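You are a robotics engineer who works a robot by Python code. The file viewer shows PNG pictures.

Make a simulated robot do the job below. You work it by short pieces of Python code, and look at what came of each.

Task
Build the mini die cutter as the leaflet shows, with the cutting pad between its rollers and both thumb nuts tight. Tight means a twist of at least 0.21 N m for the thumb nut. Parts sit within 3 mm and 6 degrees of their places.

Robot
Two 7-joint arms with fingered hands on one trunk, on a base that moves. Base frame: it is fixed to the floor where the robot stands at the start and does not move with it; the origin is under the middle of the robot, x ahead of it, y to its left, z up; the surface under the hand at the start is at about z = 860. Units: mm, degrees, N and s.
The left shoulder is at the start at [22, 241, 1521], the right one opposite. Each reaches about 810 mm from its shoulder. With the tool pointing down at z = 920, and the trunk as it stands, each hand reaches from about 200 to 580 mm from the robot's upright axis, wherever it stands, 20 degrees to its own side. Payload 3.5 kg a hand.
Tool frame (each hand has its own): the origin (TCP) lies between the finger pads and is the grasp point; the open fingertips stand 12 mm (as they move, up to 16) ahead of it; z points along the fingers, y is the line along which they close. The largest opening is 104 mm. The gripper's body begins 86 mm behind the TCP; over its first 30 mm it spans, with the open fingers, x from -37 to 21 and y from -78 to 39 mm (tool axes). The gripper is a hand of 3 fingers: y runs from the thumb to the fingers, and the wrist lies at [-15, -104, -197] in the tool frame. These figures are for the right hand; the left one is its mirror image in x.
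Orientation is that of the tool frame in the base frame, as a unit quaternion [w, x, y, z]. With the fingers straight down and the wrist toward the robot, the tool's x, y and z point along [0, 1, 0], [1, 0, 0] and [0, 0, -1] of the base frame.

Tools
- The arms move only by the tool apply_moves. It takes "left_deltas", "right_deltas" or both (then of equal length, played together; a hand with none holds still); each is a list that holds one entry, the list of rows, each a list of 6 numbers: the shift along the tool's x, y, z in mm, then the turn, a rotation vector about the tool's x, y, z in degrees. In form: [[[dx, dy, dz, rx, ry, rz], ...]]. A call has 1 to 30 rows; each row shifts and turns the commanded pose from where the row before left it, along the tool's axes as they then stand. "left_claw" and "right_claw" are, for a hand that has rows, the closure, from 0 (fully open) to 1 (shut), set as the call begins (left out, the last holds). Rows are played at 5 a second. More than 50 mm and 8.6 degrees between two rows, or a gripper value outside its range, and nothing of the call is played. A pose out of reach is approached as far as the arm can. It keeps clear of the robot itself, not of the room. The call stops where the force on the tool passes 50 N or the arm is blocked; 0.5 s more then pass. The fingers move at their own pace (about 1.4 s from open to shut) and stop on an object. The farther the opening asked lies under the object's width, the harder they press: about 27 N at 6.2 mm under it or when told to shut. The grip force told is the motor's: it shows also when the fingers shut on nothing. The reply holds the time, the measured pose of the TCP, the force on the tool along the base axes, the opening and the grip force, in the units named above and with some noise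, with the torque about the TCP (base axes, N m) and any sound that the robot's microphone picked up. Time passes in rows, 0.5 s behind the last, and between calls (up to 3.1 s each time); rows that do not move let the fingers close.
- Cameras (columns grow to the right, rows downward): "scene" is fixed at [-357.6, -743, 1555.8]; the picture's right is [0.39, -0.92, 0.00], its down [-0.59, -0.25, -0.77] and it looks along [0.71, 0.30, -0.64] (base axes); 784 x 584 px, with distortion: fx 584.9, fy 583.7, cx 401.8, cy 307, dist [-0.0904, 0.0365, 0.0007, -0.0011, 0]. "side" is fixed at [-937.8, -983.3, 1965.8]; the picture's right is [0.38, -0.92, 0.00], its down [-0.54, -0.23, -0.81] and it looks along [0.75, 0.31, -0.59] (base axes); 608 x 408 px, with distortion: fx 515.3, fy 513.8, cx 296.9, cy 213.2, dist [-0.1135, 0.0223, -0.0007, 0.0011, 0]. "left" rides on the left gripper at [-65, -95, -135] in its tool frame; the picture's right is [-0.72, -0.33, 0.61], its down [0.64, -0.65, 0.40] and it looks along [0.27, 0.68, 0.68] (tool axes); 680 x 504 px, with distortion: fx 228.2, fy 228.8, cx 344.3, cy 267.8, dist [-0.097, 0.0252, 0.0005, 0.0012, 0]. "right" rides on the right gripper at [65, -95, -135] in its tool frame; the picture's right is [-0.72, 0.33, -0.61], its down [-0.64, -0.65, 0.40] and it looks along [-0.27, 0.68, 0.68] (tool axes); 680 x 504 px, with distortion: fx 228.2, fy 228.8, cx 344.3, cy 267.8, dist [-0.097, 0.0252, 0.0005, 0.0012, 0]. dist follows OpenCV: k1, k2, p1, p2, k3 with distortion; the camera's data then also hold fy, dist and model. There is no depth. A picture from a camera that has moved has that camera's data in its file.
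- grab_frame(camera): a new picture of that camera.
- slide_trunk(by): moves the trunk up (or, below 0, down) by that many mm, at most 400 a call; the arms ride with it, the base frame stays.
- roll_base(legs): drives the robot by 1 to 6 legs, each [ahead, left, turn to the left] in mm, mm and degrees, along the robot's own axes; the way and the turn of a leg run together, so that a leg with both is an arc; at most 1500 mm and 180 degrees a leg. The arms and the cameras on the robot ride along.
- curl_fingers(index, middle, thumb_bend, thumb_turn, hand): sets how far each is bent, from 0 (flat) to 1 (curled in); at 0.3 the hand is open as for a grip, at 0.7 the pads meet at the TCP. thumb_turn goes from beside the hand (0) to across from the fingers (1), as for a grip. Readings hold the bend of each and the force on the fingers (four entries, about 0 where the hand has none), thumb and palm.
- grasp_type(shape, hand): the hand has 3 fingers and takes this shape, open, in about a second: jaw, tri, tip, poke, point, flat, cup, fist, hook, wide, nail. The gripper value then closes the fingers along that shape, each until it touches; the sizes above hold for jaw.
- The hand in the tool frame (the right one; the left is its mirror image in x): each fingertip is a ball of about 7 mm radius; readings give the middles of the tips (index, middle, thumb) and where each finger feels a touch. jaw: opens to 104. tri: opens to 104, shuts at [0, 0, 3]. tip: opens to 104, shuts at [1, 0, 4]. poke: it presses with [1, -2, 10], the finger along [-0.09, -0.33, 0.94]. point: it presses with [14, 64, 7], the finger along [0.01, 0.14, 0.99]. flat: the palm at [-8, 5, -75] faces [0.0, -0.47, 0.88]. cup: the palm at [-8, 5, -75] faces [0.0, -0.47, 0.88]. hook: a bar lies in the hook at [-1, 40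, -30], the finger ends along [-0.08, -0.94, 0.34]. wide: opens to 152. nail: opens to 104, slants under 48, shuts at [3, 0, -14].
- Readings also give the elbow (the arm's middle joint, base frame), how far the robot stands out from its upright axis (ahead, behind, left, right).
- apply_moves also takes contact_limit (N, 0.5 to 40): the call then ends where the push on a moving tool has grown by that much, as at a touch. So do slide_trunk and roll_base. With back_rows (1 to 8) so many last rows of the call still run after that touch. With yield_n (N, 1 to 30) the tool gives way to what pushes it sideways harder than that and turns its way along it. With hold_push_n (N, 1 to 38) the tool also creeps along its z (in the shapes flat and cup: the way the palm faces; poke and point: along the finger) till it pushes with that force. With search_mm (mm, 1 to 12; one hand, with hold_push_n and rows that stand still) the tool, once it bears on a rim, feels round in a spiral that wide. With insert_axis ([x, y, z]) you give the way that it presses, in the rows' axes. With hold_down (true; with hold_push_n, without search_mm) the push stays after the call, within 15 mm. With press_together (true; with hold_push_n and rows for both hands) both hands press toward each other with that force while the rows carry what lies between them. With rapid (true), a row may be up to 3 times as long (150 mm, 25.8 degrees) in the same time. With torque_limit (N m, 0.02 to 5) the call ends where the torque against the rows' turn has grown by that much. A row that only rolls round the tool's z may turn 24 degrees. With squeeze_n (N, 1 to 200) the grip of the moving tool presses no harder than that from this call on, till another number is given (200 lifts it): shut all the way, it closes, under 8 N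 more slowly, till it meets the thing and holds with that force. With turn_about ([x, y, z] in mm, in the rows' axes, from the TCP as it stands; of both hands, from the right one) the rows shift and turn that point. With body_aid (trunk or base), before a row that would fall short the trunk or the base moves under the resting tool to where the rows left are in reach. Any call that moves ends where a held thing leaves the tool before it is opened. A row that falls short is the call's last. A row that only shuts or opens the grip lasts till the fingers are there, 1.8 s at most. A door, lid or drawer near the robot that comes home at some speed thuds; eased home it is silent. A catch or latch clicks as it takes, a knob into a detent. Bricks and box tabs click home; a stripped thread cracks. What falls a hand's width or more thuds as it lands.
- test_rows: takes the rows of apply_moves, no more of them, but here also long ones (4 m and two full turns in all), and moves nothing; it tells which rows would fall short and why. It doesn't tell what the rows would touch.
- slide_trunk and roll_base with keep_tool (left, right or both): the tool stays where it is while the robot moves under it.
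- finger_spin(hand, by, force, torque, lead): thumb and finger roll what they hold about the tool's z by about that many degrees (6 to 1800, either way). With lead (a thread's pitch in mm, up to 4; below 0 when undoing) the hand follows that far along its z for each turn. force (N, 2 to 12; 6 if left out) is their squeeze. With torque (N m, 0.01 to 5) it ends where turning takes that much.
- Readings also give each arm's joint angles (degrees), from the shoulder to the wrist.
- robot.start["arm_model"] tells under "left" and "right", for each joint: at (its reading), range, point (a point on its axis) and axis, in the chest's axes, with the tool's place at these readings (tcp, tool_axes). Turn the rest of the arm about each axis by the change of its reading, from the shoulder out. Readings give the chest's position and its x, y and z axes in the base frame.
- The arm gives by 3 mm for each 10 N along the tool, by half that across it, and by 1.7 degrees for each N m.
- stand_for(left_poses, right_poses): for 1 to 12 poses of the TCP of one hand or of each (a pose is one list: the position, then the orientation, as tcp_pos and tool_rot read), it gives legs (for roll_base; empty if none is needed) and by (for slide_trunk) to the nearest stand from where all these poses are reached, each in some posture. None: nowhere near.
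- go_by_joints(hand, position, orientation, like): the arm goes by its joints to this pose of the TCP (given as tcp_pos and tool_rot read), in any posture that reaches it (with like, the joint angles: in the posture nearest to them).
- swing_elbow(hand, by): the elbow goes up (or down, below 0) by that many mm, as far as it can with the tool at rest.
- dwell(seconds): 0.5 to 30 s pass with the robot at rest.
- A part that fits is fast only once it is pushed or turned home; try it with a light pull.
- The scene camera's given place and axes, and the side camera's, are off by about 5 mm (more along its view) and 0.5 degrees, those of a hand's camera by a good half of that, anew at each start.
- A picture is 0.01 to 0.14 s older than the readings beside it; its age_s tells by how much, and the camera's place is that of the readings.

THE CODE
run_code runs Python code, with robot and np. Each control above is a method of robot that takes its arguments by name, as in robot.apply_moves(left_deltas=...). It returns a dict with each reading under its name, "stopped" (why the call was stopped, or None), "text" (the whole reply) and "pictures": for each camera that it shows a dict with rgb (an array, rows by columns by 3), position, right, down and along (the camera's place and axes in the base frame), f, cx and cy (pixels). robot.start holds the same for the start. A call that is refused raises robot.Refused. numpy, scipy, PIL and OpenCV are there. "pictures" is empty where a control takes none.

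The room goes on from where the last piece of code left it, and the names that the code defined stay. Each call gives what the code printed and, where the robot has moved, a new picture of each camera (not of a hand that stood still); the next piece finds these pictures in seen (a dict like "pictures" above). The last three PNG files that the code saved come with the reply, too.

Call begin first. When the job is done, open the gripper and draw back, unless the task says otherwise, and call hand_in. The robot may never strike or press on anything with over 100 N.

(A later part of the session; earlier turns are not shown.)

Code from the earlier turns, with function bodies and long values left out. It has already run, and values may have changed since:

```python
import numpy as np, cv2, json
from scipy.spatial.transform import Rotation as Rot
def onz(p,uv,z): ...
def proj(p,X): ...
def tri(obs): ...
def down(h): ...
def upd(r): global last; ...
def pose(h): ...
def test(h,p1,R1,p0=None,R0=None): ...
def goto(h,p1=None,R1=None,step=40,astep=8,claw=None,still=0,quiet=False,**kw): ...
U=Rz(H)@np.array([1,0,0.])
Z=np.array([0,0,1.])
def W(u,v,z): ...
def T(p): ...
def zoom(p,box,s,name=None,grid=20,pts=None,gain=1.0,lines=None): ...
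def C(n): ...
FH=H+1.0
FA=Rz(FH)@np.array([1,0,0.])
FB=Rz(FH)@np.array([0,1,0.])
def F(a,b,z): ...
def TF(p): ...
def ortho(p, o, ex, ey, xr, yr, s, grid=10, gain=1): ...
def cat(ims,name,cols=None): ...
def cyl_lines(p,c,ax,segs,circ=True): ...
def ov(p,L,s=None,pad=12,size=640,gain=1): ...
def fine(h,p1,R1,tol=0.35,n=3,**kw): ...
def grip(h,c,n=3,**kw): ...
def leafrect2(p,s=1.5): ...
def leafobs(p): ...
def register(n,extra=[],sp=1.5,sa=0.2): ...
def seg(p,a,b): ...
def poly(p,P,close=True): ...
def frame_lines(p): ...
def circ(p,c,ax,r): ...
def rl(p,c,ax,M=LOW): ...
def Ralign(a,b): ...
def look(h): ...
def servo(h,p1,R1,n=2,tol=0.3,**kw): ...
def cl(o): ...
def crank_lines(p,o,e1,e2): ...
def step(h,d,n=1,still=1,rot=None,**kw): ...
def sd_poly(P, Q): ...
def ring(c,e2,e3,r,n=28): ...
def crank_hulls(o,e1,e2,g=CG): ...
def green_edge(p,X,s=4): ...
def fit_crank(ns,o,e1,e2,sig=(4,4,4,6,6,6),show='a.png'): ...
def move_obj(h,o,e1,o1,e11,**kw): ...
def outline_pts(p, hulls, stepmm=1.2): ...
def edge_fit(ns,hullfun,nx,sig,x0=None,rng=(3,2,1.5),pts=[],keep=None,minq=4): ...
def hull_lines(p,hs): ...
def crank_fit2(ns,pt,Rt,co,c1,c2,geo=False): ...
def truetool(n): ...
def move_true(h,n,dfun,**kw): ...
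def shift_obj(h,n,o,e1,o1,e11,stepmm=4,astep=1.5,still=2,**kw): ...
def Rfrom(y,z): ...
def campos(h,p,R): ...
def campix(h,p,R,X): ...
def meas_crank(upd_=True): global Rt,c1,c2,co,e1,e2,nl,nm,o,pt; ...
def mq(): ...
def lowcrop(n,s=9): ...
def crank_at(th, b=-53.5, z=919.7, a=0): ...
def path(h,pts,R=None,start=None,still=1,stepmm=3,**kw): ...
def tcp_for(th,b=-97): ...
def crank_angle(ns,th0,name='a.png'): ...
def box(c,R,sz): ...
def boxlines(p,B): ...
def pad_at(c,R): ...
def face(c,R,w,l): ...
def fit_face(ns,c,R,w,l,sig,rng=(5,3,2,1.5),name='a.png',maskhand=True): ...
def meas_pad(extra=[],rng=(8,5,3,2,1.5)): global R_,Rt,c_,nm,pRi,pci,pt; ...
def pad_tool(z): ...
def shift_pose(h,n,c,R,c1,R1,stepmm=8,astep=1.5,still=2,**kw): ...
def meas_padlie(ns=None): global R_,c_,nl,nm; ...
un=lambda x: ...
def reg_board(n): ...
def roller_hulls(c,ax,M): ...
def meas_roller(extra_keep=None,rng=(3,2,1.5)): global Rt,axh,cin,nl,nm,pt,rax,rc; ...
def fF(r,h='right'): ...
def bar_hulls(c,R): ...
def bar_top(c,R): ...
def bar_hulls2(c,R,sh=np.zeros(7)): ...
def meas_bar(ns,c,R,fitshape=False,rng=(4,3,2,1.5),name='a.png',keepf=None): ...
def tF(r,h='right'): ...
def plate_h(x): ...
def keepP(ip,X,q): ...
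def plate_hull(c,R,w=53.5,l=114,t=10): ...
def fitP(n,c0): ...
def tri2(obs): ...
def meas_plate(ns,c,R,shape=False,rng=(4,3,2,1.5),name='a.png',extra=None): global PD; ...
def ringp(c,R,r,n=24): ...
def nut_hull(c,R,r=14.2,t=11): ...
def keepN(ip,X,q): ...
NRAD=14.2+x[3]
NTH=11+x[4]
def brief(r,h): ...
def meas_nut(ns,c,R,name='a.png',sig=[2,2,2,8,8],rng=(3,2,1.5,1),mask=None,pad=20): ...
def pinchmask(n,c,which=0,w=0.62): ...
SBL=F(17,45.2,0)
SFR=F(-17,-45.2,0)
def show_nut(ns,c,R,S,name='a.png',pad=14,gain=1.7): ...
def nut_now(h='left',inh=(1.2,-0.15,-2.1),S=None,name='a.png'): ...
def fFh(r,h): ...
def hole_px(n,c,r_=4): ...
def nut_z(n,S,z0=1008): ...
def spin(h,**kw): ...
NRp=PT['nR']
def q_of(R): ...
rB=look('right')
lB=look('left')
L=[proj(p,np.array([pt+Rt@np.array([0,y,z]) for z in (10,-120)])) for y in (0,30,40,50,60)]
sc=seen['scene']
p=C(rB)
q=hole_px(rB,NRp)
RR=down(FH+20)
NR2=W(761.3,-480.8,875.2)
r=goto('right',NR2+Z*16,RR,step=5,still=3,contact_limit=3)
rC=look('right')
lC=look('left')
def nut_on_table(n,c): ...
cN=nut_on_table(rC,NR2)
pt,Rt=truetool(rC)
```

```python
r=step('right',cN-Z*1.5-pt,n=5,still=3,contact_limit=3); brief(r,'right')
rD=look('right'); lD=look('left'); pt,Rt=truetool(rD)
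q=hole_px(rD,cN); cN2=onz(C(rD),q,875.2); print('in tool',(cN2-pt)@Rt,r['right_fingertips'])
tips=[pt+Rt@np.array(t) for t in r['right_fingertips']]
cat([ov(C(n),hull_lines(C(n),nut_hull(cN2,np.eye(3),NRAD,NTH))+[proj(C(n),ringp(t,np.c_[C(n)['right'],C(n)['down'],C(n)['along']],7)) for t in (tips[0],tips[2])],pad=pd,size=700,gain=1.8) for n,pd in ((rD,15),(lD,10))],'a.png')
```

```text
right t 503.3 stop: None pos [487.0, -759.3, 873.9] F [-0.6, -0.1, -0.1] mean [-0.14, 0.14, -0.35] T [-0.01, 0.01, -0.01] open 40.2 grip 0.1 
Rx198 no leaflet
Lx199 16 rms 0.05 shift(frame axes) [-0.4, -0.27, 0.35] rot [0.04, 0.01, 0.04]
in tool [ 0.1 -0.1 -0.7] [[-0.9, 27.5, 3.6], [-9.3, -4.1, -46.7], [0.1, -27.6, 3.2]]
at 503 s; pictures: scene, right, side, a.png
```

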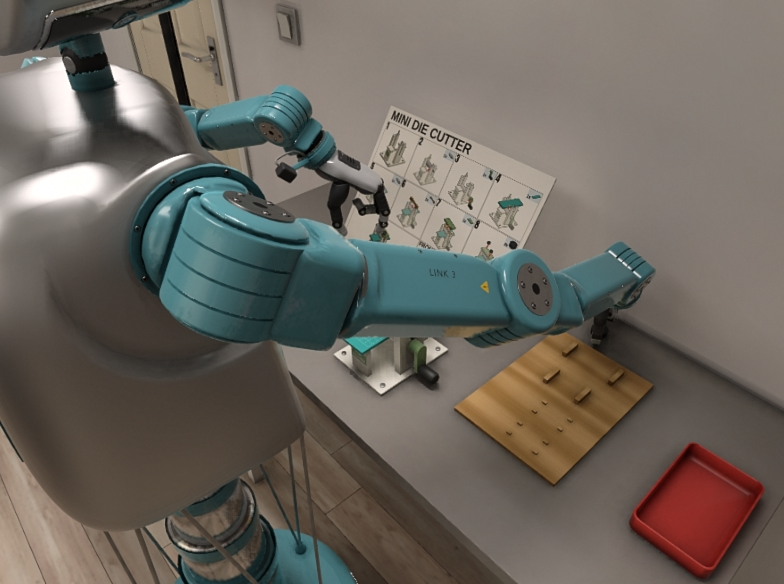

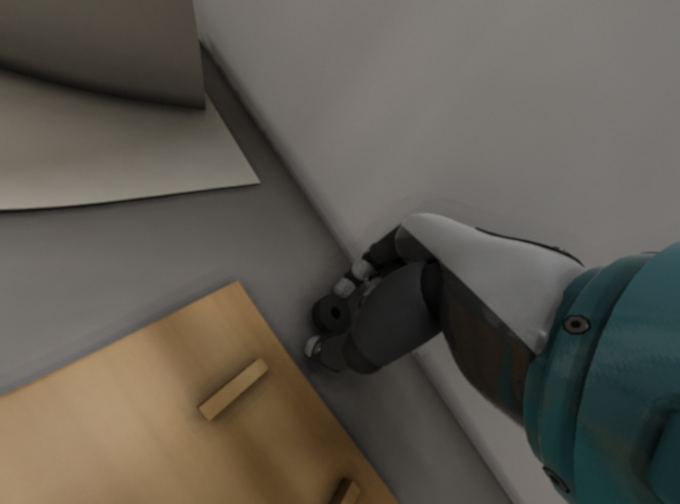

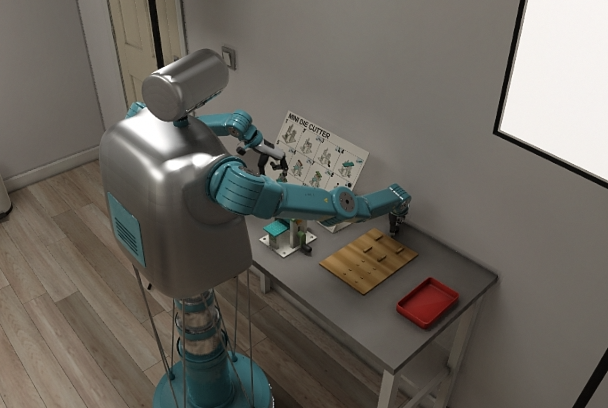

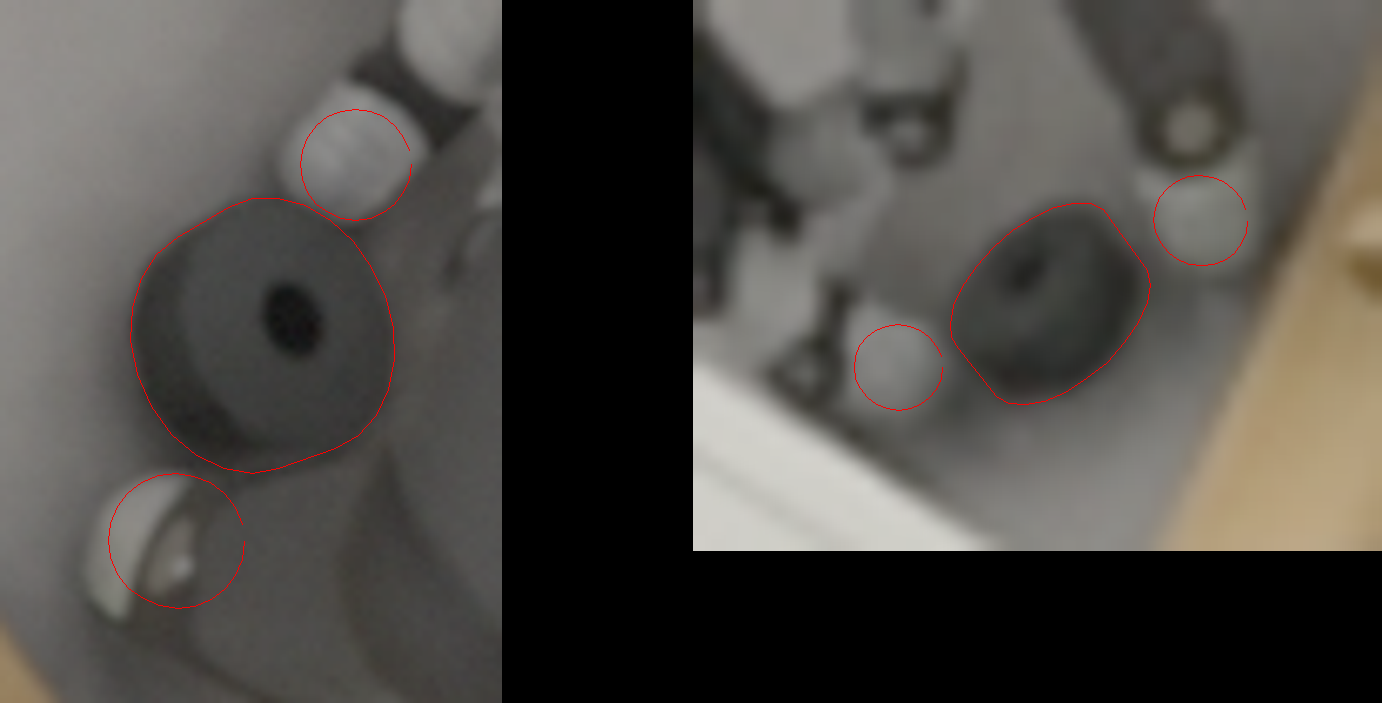

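```python
r=step('right',-Z*0.7,n=1,still=1,contact_limit=3)
r=grip('right',1.0,n=6,squeeze_n=6); print(r.get('right_touch'))
r=step('right',Z*20-U*3,n=4,still=1); brief(r,'right')
r=step('right',Z*40-U*40,n=4,still=3); brief(r,'right'); print(r['right_fingertips'],r.get('right_touch'))
rE=look('right'); pt,Rt=truetool(rE); c0=pt+Z*1.5
c1,R1=meas_nut([rE],c0,np.eye(3),sig=[2,2,0.5,8,8],mask=pinchmask(rE,c0)); print('in tool',(c1-pt)@Rt)
```

```text
right t 506.2 stop: None pos [486.5, -757.2, 872.6] F [0.0, 0.6, 0.7] mean [-0.04, -0.06, 0.17] T [-0.03, -0.02, 0.01] open 24.4 grip 6.2 
   tips [[0.5, 19.0, 3.8], [-9.9, -4.3, -57.3], [0.0, -18.7, 2.9]] ff [5.7, 0.1, 0.0, 0.0, 5.7, 0.1]
[[1.3, 14.8, 4.5], None, [0.8, -12.9, 3.6]]
right t 507.7 stop: None pos [483.8, -758.2, 893.7] F [0.1, 0.0, 0.5] mean None T [0.03, -0.03, -0.03] open 24.4 grip 5.7 
right t 509.2 stop: None pos [447.0, -740.8, 933.3] F [-0.1, -0.2, -0.2] mean [0.04, 0.41, -0.06] T [-0.02, -0.03, 0.02] open 24.4 grip 5.7 
[[0.5, 19.0, 3.8], [-8.6, -3.5, -59.0], [0.0, -18.7, 2.9]] [[0.3, 15.2, 4.4], None, [0.0, -13.1, 2.8]]
Rx200 no leaflet
edge fit [0.29, 0.17, 0.03, 0.74, 0.24] n [37] med 0.16
nut top [ 259.8 -212.7  933.3] tilt toward a,b (deg) [ 0.5 -0.6] bottom [ 259.7 -212.6  918.3]
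in tool [ 0.2  0.3 -1.5]
at 509 s; pictures: scene, right, side, a.png
```

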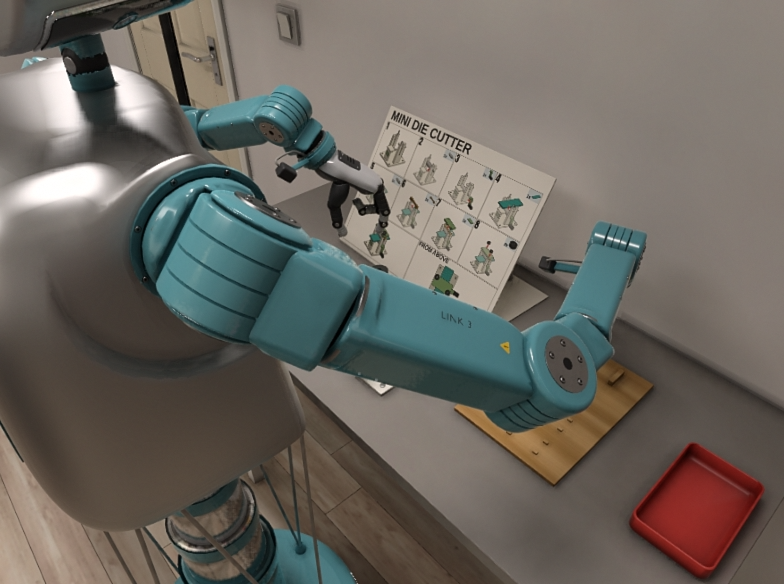

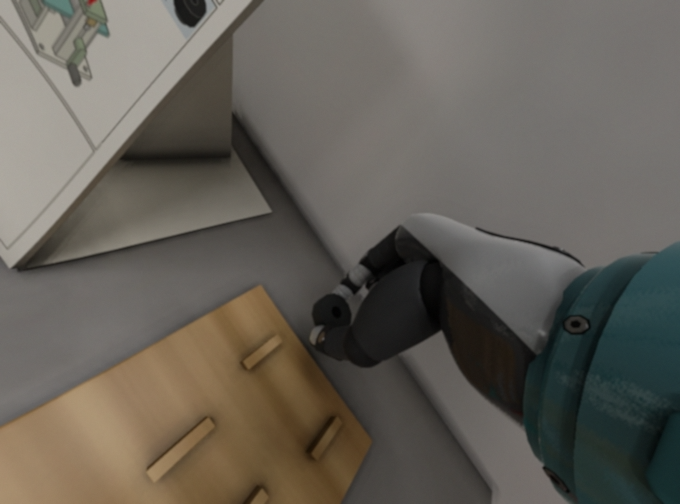

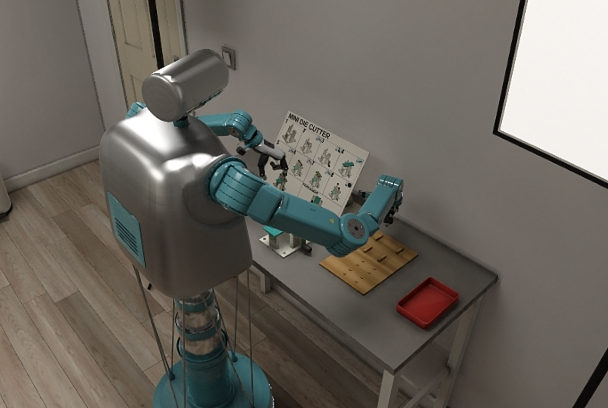

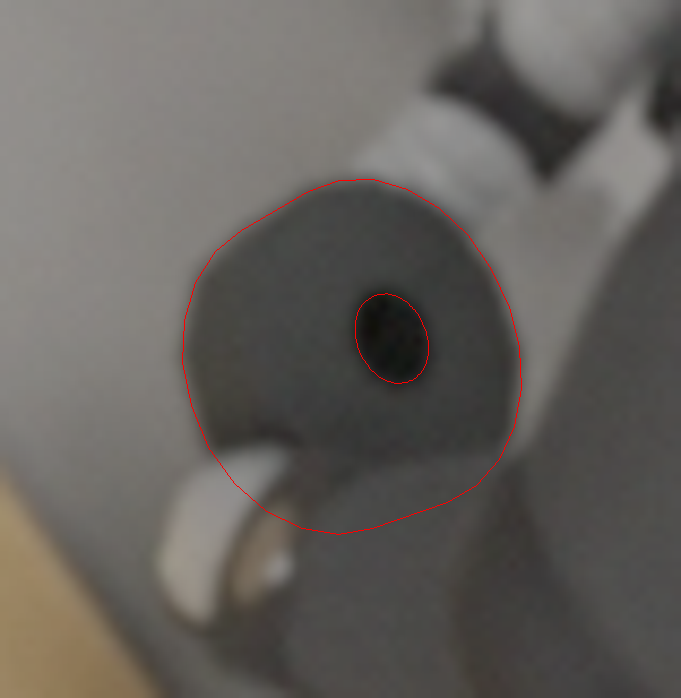

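```python
r=goto('right',W(630,-490,1030),RR,step=15)
r=upd(robot.roll_base(legs=[[-100,0,0]])); print(r['stopped'],r['robot x, y, heading'],r.get('heard'),r['right_opening'])
r=goto('left',F(-54,100,1045),down(FH-35),step=20)
RR=down(FH+15)
r=goto('right',SFR+Z*1040,RR,step=15)
r=goto('right',SFR+Z*1024,RR,step=6,still=3,contact_limit=3)
a,b,c1,R1=nut_now('right',inh=(0.2,0.3,-1.5),S=SFR)
```

```text
right t 511.5 stop: None pos [364.3, -708.1, 1030.3] F [0.1, -0.5, 0.9] mean None T [-0.04, -0.02, 0.04] open 24.4 grip 6.2 
   err [0.4 2.2 0.3] ang [-0.1  0.1  0.2]
None [-100.1, -210.3, -25.0] None 24.4
left t 513.9 stop: None pos [286.9, -327.8, 1045.5] F [0.3, -0.4, -0.7] mean None T [0.0, -0.02, 0.02] open 44.8 grip 0.0 
   err [-0.5 -0.9  0.5] ang [ 0.1 -0.2 -0.1]
right t 517.1 stop: None pos [262.2, -473.8, 1038.6] F [0.5, 0.2, 0.0] mean None T [-0.01, -0.01, -0.01] open 24.4 grip 6.0 
   err [ 0.   0.8 -1.4] ang [ 0.1 -0.1  0.1]
right t 518.4 stop: None pos [262.6, -475.4, 1025.1] F [0.0, -0.1, 0.8] mean [0.63, 0.17, 0.08] T [-0.01, 0.0, 0.01] open 25.4 grip 6.4 
   err [ 0.4 -0.8  1.1] ang [0.1 0.1 0.1]
Rx201 46 rms 0.08 shift(frame axes) [0.22, -0.83, -1.21] rot [-0.0, -0.11, -0.02]
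Lx202 4 rms 0.08 shift(frame axes) [-0.3, -0.14, -0.42] rot [-0.02, 0.06, 0.04]
edge fit [-0.27, 0.82, 0.82, 1.75, 2.04] n [35, 24] med 0.23
nut top [ -16.3  -45.2 1027.3] tilt toward a,b (deg) [ 2.6 -0.8] bottom [ -17.   -45.  1012.3]
tool [ -16.   -46.1 1025. ] in tool [ 1.  -0.1 -2.3]
at 518 s; pictures: scene, right, left, side, a.png
```

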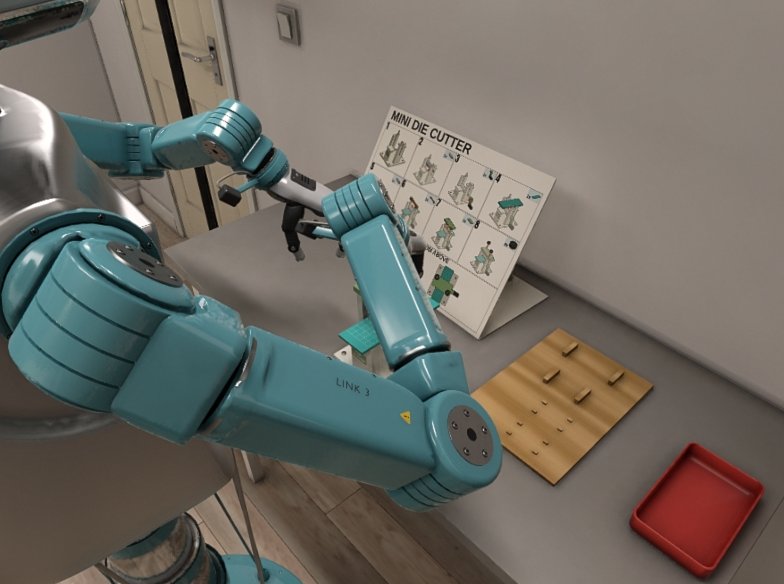

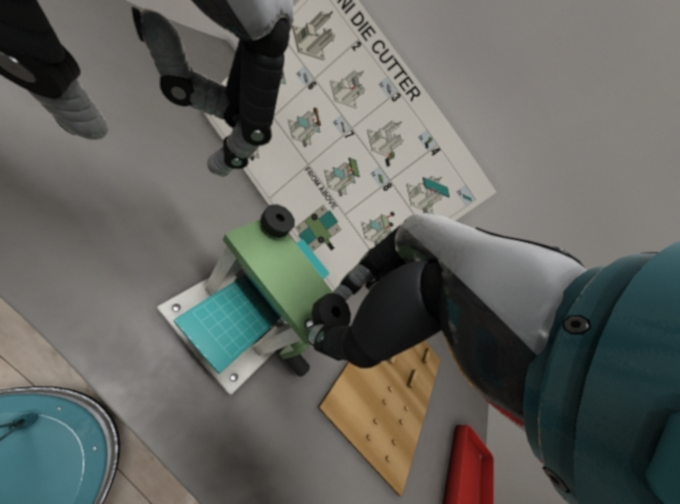

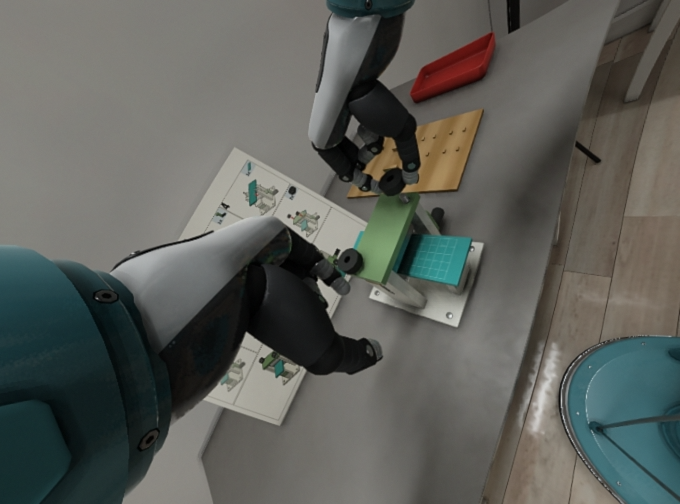

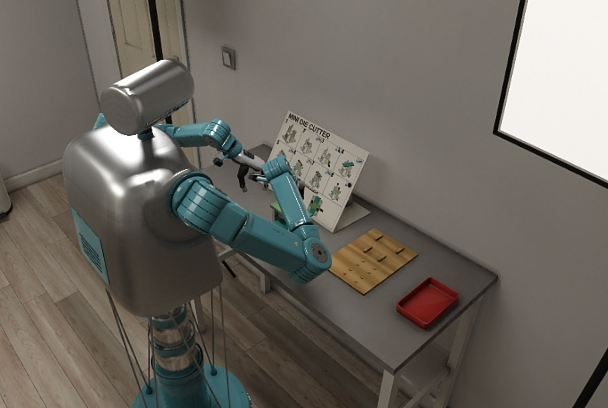

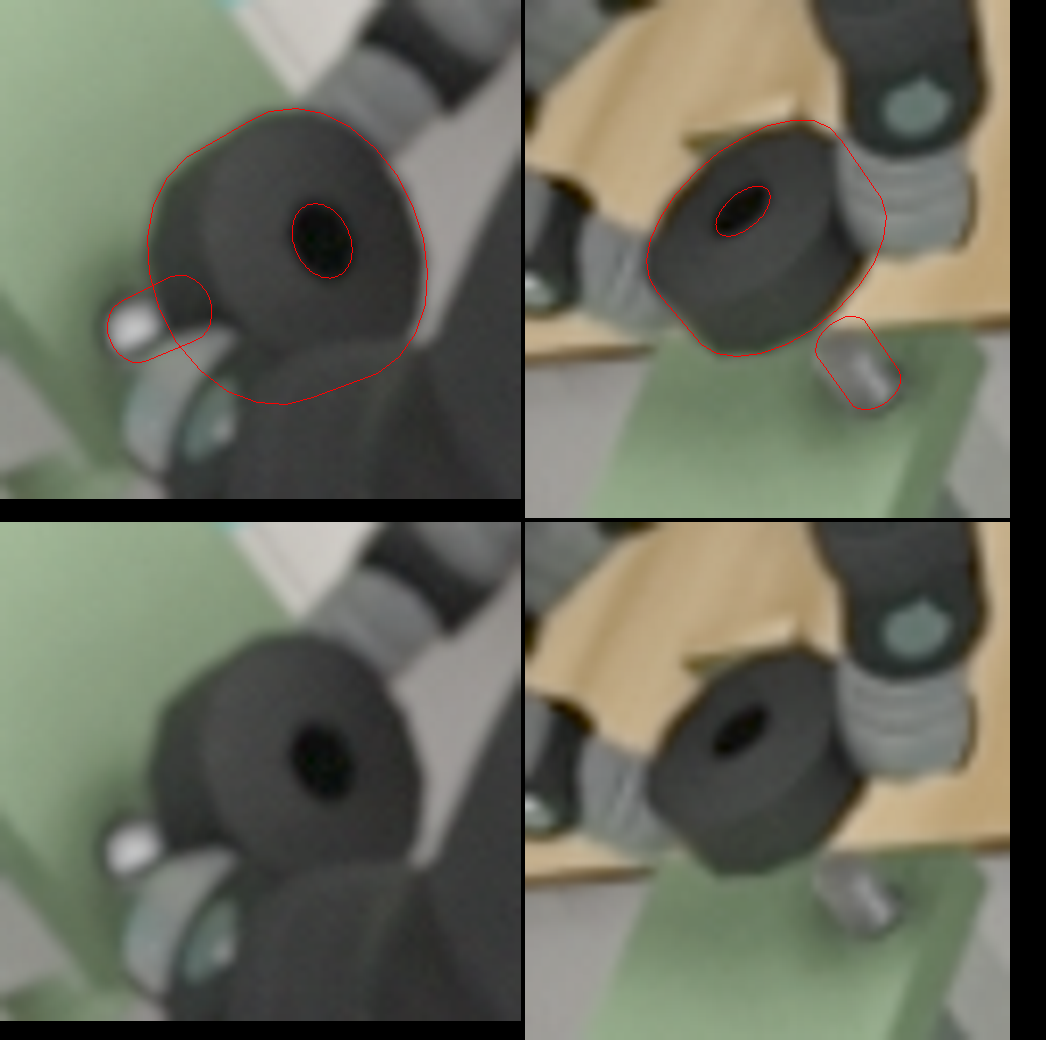

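```python
r=goto('left',F(-60,165,1000),down(FH-30),step=20,still=1)
r=step('right',-FA*0.3-Z*10,n=4,still=3,contact_limit=2); brief(r,'right')
a,b,c1,R1=nut_now('right',inh=(0.8,0,-2.1),S=SFR)
```

```text
left t 520.0 stop: None pos [308.6, -264.4, 999.5] F [-0.6, 0.6, 0.0] mean None T [0.0, 0.0, 0.03] open 44.8 grip 0.0 
   err [ 0.2  0.7 -0.5] ang [0.1 0.1 0.4]
right t 521.5 stop: None pos [262.4, -475.8, 1015.5] F [0.4, 0.3, -0.4] mean [-0.5, -0.13, 0.01] T [-0.01, 0.02, -0.01] open 24.2 grip 5.6 
Rx203 46 rms 0.08 shift(frame axes) [-0.19, -1.45, -0.86] rot [0.01, -0.1, 0.09]
Lx204 29 rms 0.04 shift(frame axes) [-0.15, 0.0, -0.14] rot [-0.02, 0.01, 0.05]
edge fit [-1.36, 0.72, 0.93, 1.33, -0.12] n [37, 20] med 0.24
nut top [ -17.8  -45.7 1018.1] tilt toward a,b (deg) [ 0.4 -1.3] bottom [ -17.9  -45.4 1003.1]
tool [ -16.   -46.6 1015.1] in tool [ 1.3 -1.5 -3. ]
at 522 s; pictures: scene, right, left, side, a.png
```

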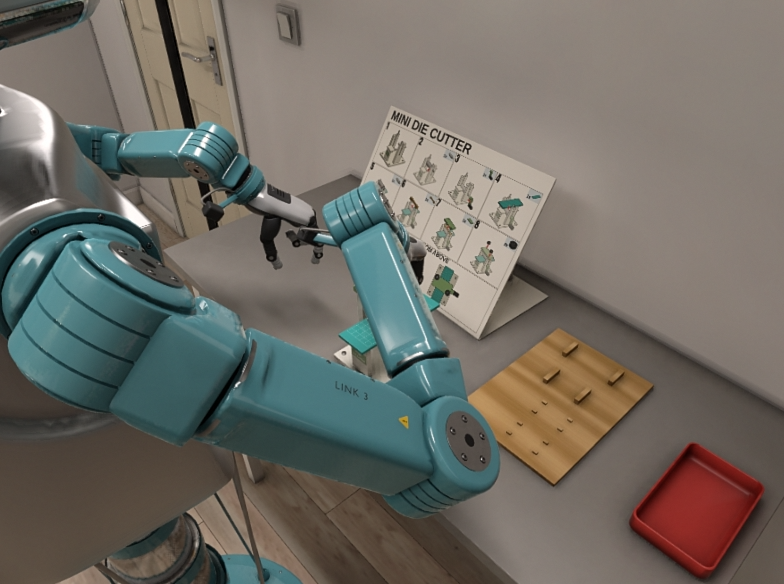

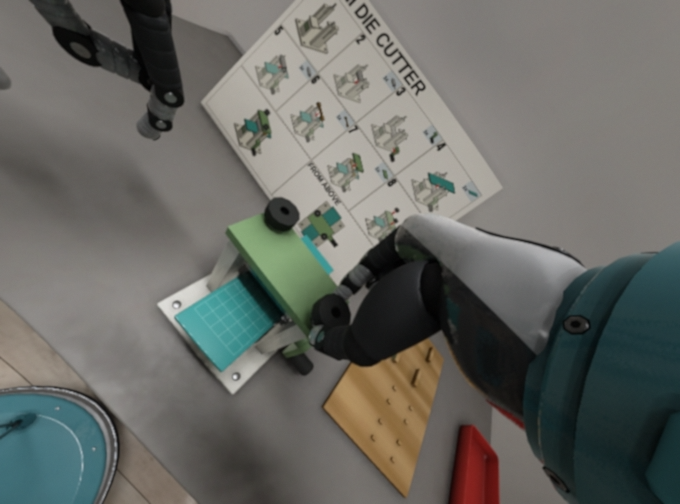

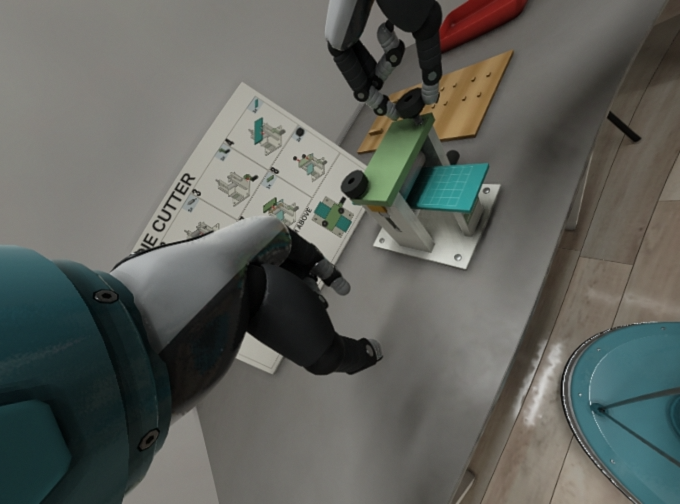

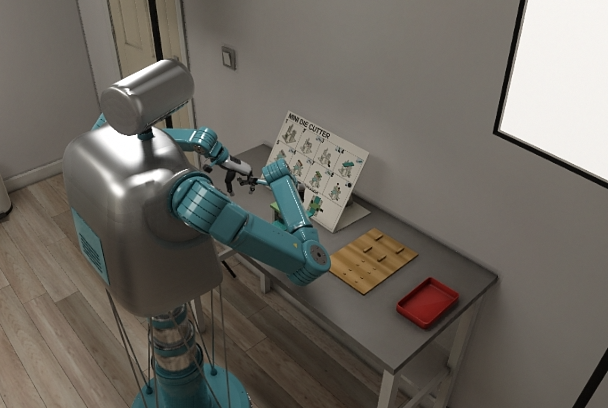

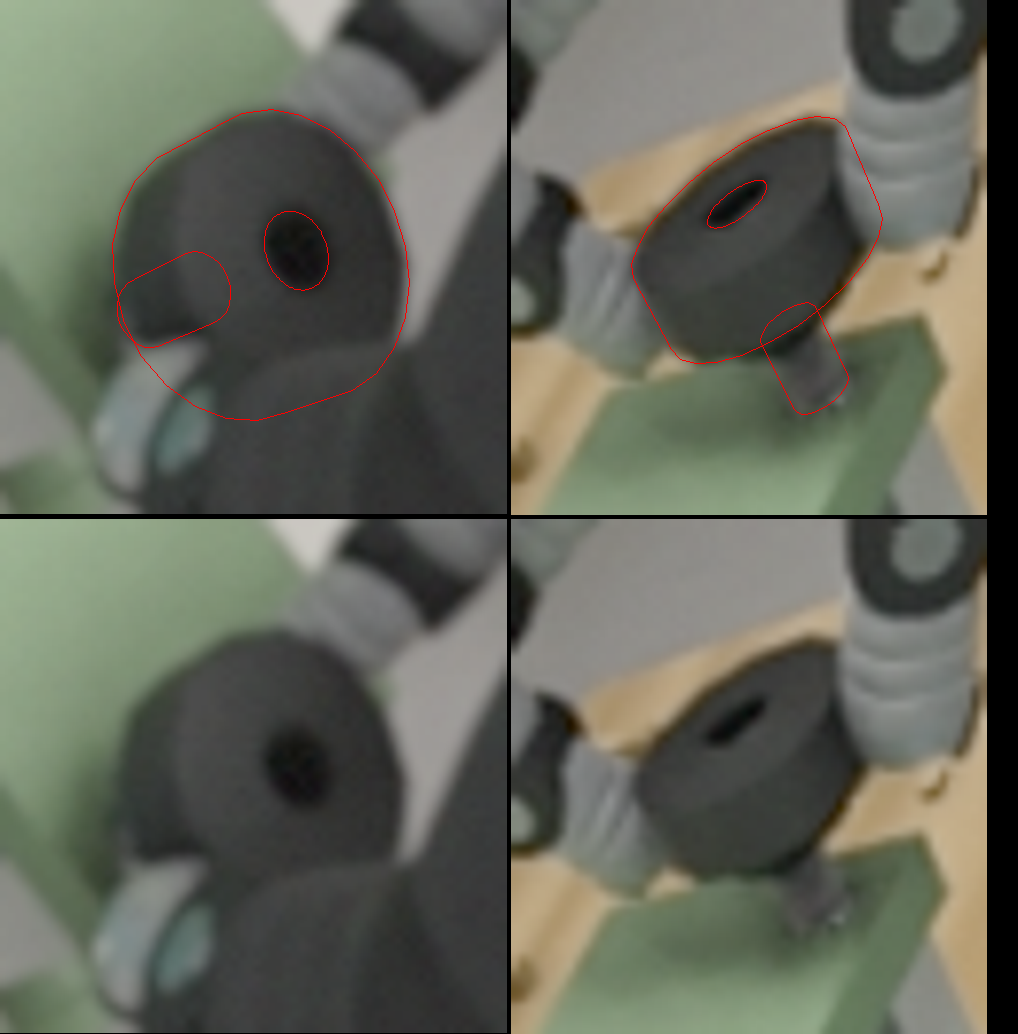

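```python
for k in range(11):
    r=step('right',-Z*1.0+(FA*0.3+FB*0.3 if k==0 else 0),n=1,still=3,contact_limit=2.5); f=fFh(r,'right'); print(TF(pose('right')[0]),f,r['stopped'],r['right_opening'],r.get('heard'))
    if r['stopped'] or f[2]>1.0: break
a,b,c1,R1=nut_now('right',inh=(0.8,-0.5,-2.4),S=SFR)
print(nut_z(a,SFR,1011),nut_z(b,SFR,1011))
```

```text
[ -16.7  -45.  1014.8] [ 0.2  0.1 -0.2] None 24.8 None
[ -16.   -45.1 1012.9] [-0.1  0.2 -0. ] None 23.7 None
[ -17.   -45.3 1012.8] [ 0.  -0.1 -0.3] None 23.7 None
[ -17.1  -45.7 1010.7] [ 0.6  0.1 -0.1] None 23.7 None
[ -17.   -46.5 1010.1] [ 0.2  0.2 -0.1] None 23.7 None
[ -16.5  -45.7 1008.7] [ 0.5  0.1 -0. ] None 23.6 None
[ -17.   -45.7 1007.1] [ 0.6  0.5 -0.6] None 24.5 None
[ -16.9  -45.5 1006.6] [0.5 0.1 0.5] None 24.7 None
[ -15.8  -45.3 1006.8] [1.  0.8 1.7] None 25.0 None
Rx205 44 rms 0.09 shift(frame axes) [1.07, -1.24, 0.18] rot [-0.02, 0.05, 0.05]
Lx206 29 rms 0.05 shift(frame axes) [-0.14, -0.01, -0.12] rot [-0.02, 0.01, 0.06]
edge fit [0.27, 0.47, 0.05, -4.15, 1.7] n [34, 20] med 0.22
nut top [ -16.3  -45.1 1009.2] tilt toward a,b (deg) [-0.1  4.5] bottom [-16.2 -46.2 994.2]
tool [ -15.6  -46.2 1006.7] in tool [ 1.3 -0.3 -2.5]
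(np.float64(1011.05), np.float64(0.44), array([336.6, 311.5])) (np.float64(1011.25), np.float64(0.34), array([409.7, 104.8]))
at 531 s; pictures: scene, right, side, a.png
```

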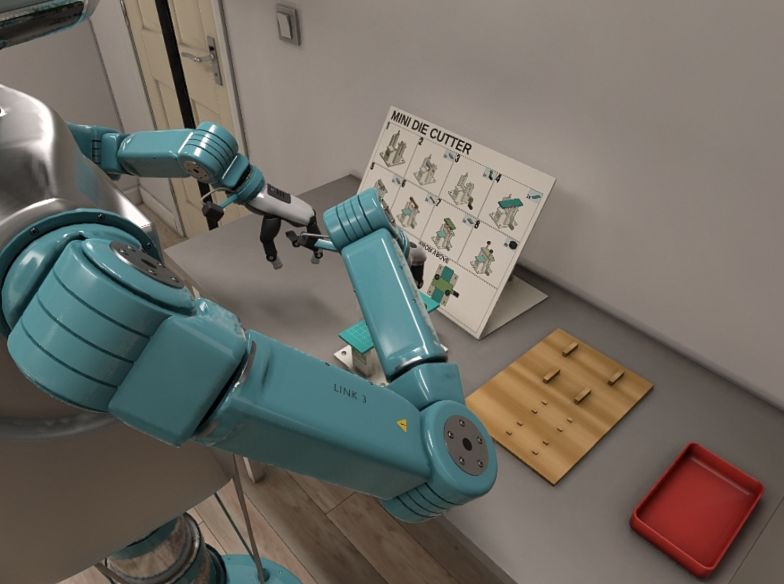

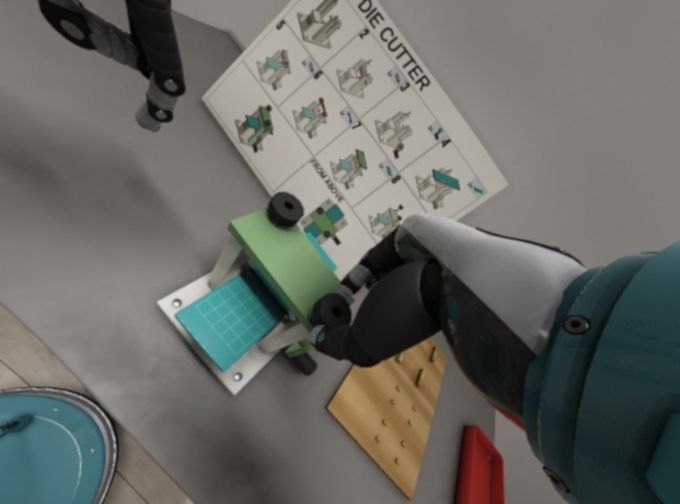

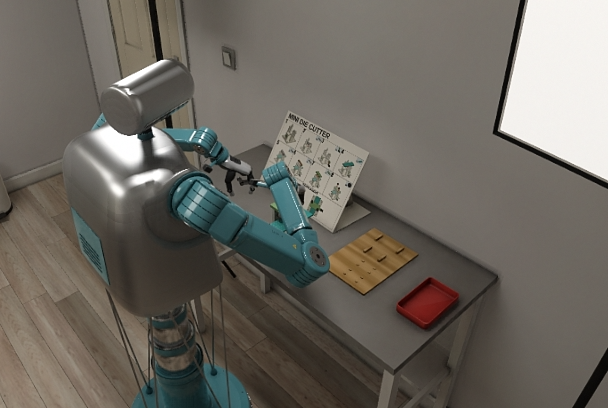

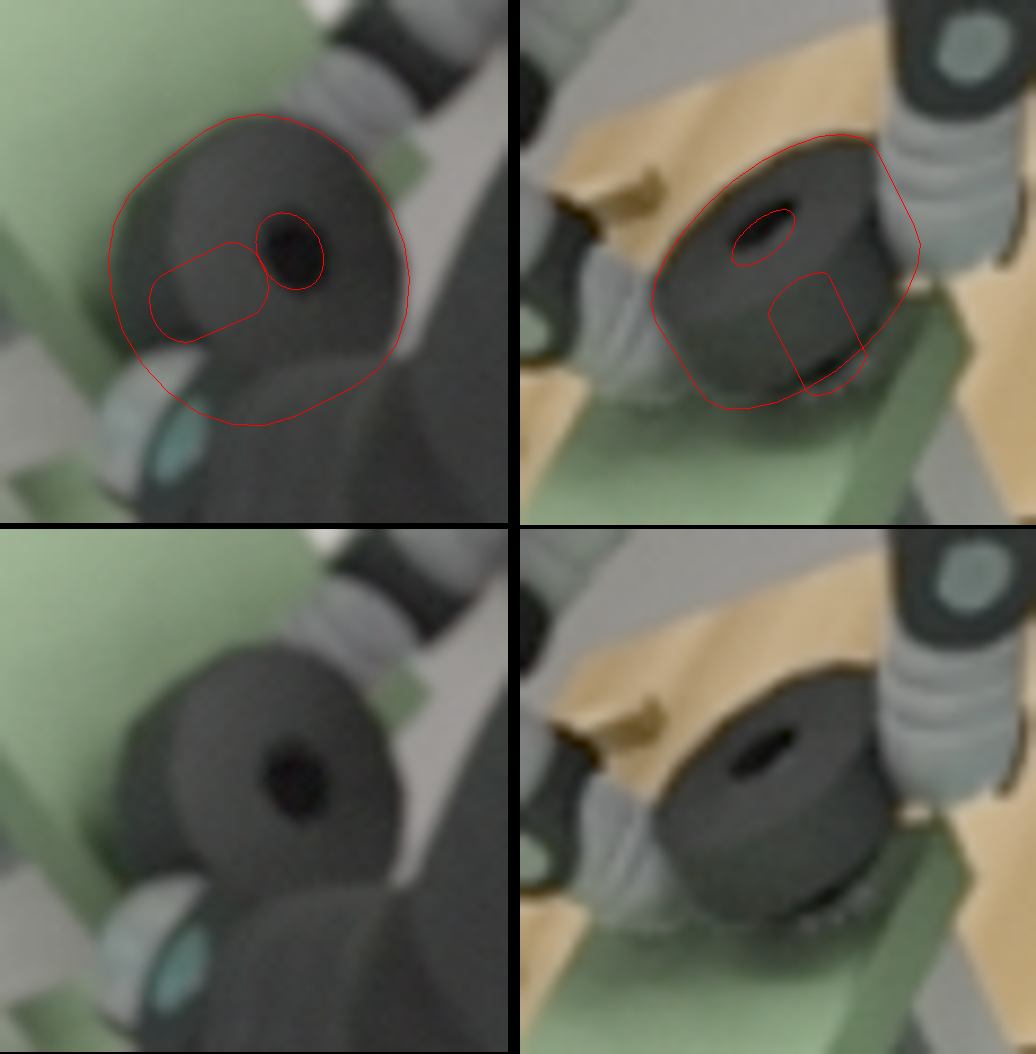

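```python
r=step('right',FB*0.8,n=1,still=3); brief(r,'right')
r=spin('right',by=240,force=6,torque=0.1,lead=1.0)
a=look('right'); b=look('left'); print(nut_z(a,SFR,1010),nut_z(b,SFR,1010),TF(truetool(a)[0]))
show_nut([a,b],SFR+Z*nut_z(b,SFR,1010)[0],np.eye(3),SFR)
```

```text
right t 531.4 stop: None pos [263.2, -474.9, 1006.8] F [2.1, -0.9, 3.2] mean [0.84, -1.01, 2.75] T [-0.03, -0.05, -0.03] open 24.9 grip 5.8 
right t 546.1 stop: None pos [262.9, -474.4, 1006.5] F [0.4, 0.4, -0.8] mean None T [0.0, -0.01, 0.02] open 30.7 grip 0.0 
{'stopped': None, 't': 546.1, 'fingers rolled': 242.0, 'strokes': 7}
Rx207 44 rms 0.08 shift(frame axes) [0.03, -0.84, -0.29] rot [0.03, -0.06, 0.06]
Lx208 29 rms 0.05 shift(frame axes) [-0.06, -0.04, -0.12] rot [-0.02, 0.01, 0.05]
(np.float64(1010.0), np.float64(0.2), array([337.4, 311.8])) (np.float64(1010.3), np.float64(0.41), array([410.1, 105.6])) [ -16.   -45.5 1005.7]
at 546 s; pictures: scene, right, side, a.png
```

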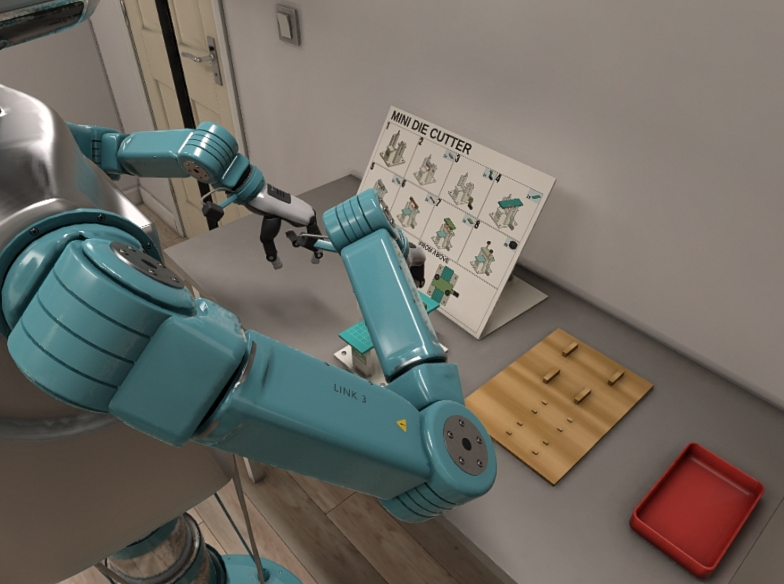

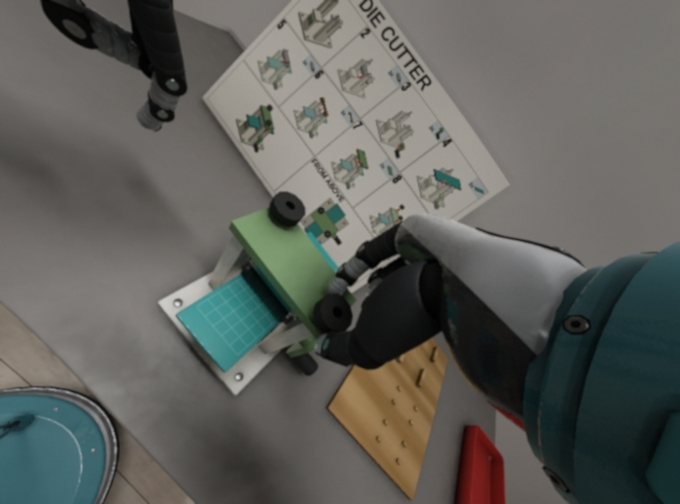

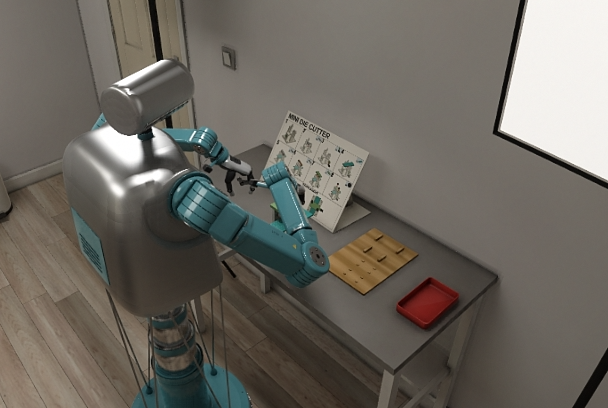

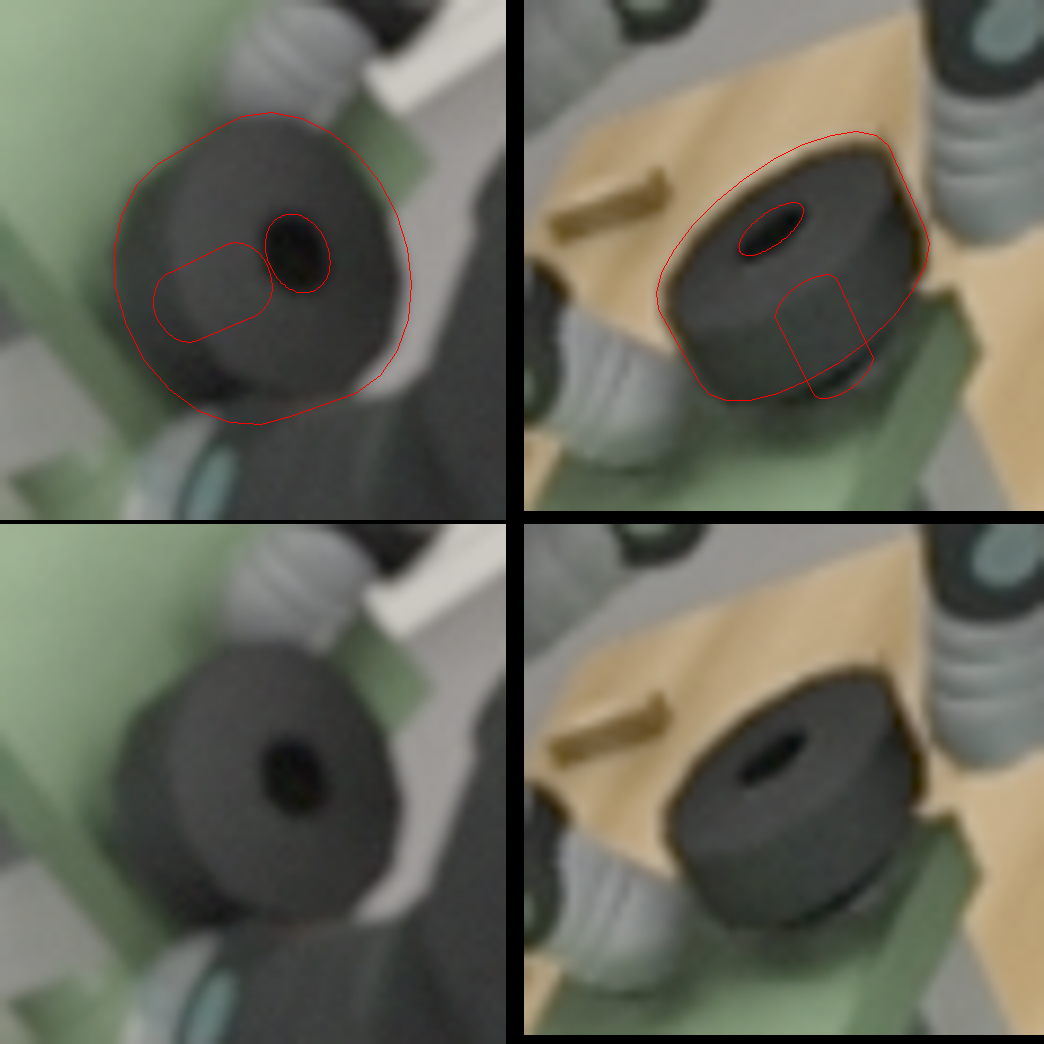

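```python
r=step('right',Z*1.8-FA*0.8,n=1,still=2)
r=spin('right',by=1100,force=7,torque=0.12,lead=1.3)
a=look('right'); b=look('left'); print(nut_z(a,SFR,1007),nut_z(b,SFR,1007),TF(truetool(a)[0]))
show_nut([a,b],SFR+Z*nut_z(b,SFR,1007)[0],np.eye(3),SFR)
```

```text
right t 608.2 stop: None pos [261.5, -473.1, 1003.8] F [0.1, 0.3, 0.0] mean [1.25, 0.81, 0.05] T [0.02, -0.01, -0.01] open 29.0 grip 0.1 
{'stopped': None, 't': 608.2, 'fingers rolled': 1096.0, 'strokes': 30}
Rx209 44 rms 0.09 shift(frame axes) [1.56, -0.16, -0.24] rot [0.04, -0.07, 0.02]
Lx210 29 rms 0.05 shift(frame axes) [-0.09, -0.08, -0.13] rot [-0.02, 0.01, 0.06]
(np.float64(1005.9), np.float64(0.2), array([336.6, 311.6])) (np.float64(1006.15), np.float64(0.14), array([412., 109.])) [ -16.6  -45.6 1003. ]
at 608 s; pictures: scene, side, a.png
```

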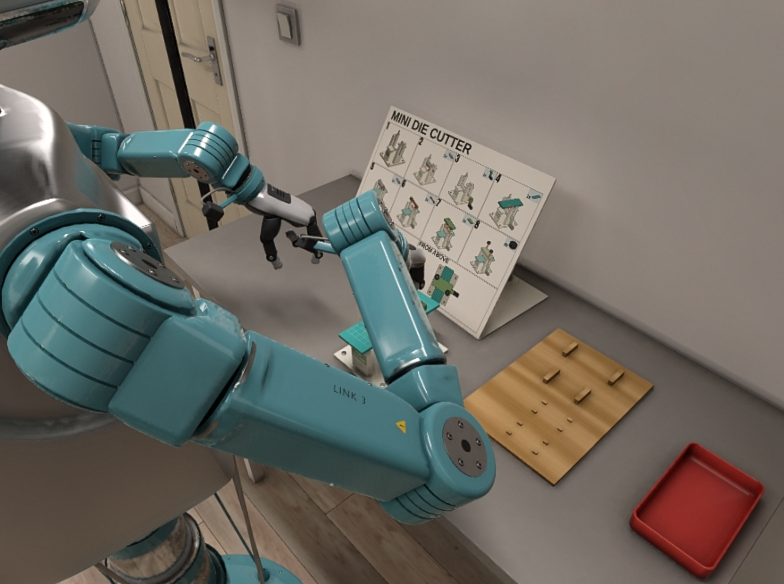

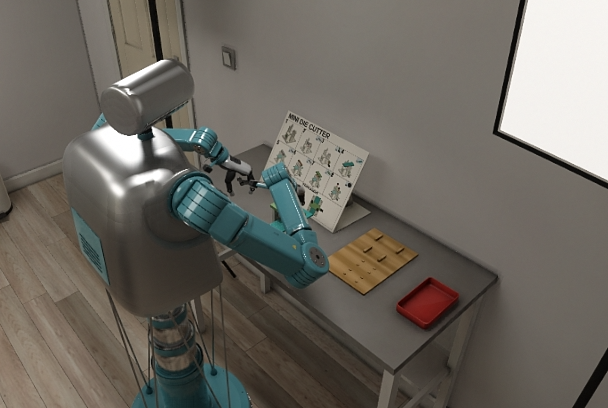

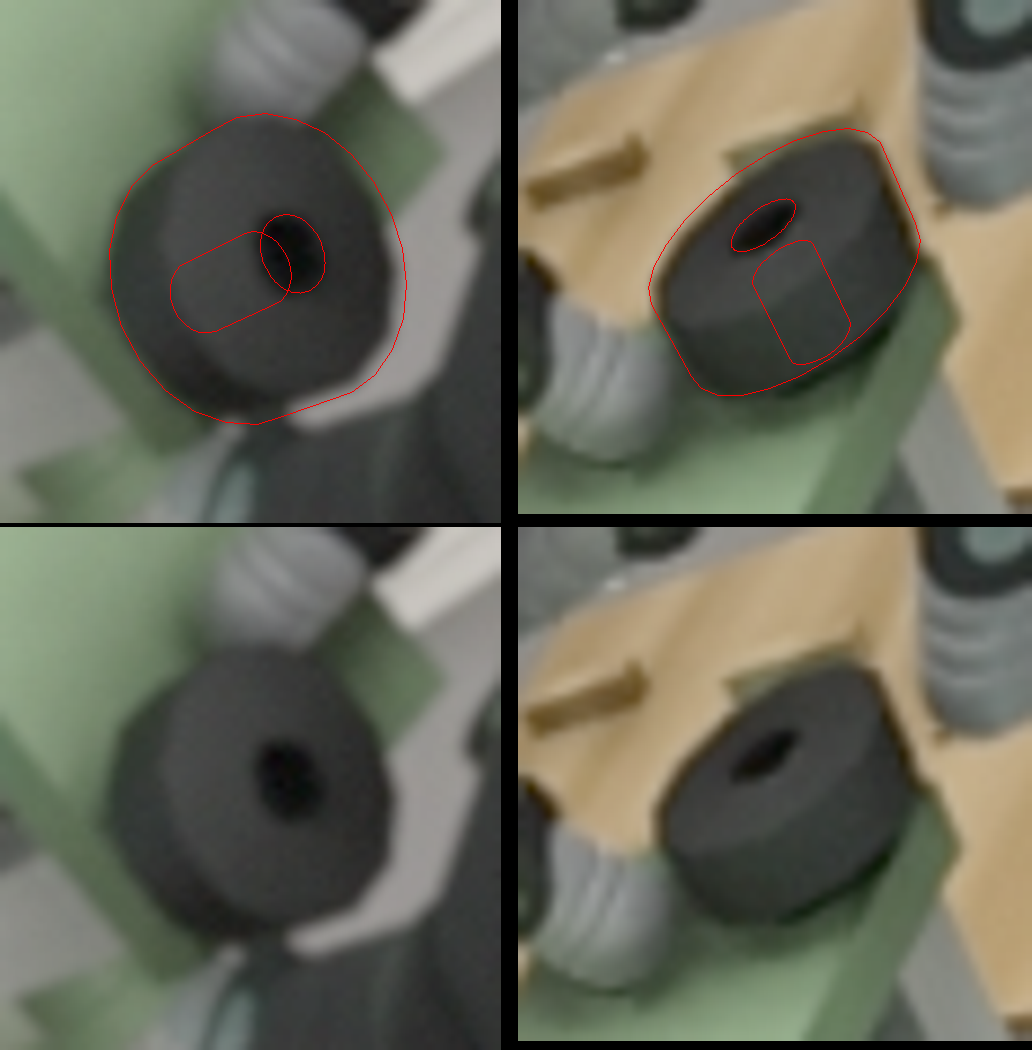

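```python
r=step('right',Z*0.8,n=1,still=2)
r=spin('right',by=240,force=7,torque=0.12,lead=1.0)
a=look('right'); b=look('left'); print(nut_z(a,SFR,1006),nut_z(b,SFR,1006),TF(truetool(a)[0]), nut_z(a,SBL,1006),nut_z(b,SBL,1006))
print(np.degrees(Rot.from_matrix(pose('right')[1]@down(FH).T).as_rotvec()))
show_nut([a,b],SFR+Z*nut_z(b,SFR,1006)[0],np.eye(3),SFR)
```

```text
right t 641.9 stop: the twist at the wrist rose to the torque asked for pos [263.0, -474.5, 1001.3] F [-1.0, 0.3, 0.2] mean [0.19, -0.28, 0.16] T [-0.01, 0.01, 0.01] open 37.5 grip 0.1 
{'stopped': 'the twist at the wrist rose to the torque asked for', 't': 641.9, 'fingers rolled': 84.0, 'strokes': 4}
Rx211 no leaflet
Lx212 29 rms 0.05 shift(frame axes) [-0.06, -0.05, -0.12] rot [-0.02, 0.01, 0.05]
(np.float64(1004.05), np.float64(0.89), array([337.9, 313.6])) (np.float64(998.0), np.float64(4.19), array([419.6, 115.2])) [ -17.5  -46.3 1002.2] (np.float64(1004.45), np.float64(1.29), array([418.5, 361.7])) (np.float64(1005.65), np.float64(0.21), array([350.8, 180.5]))
[  0.1  -0.1 150.7]
at 642 s; pictures: scene, right, side, a.png
```

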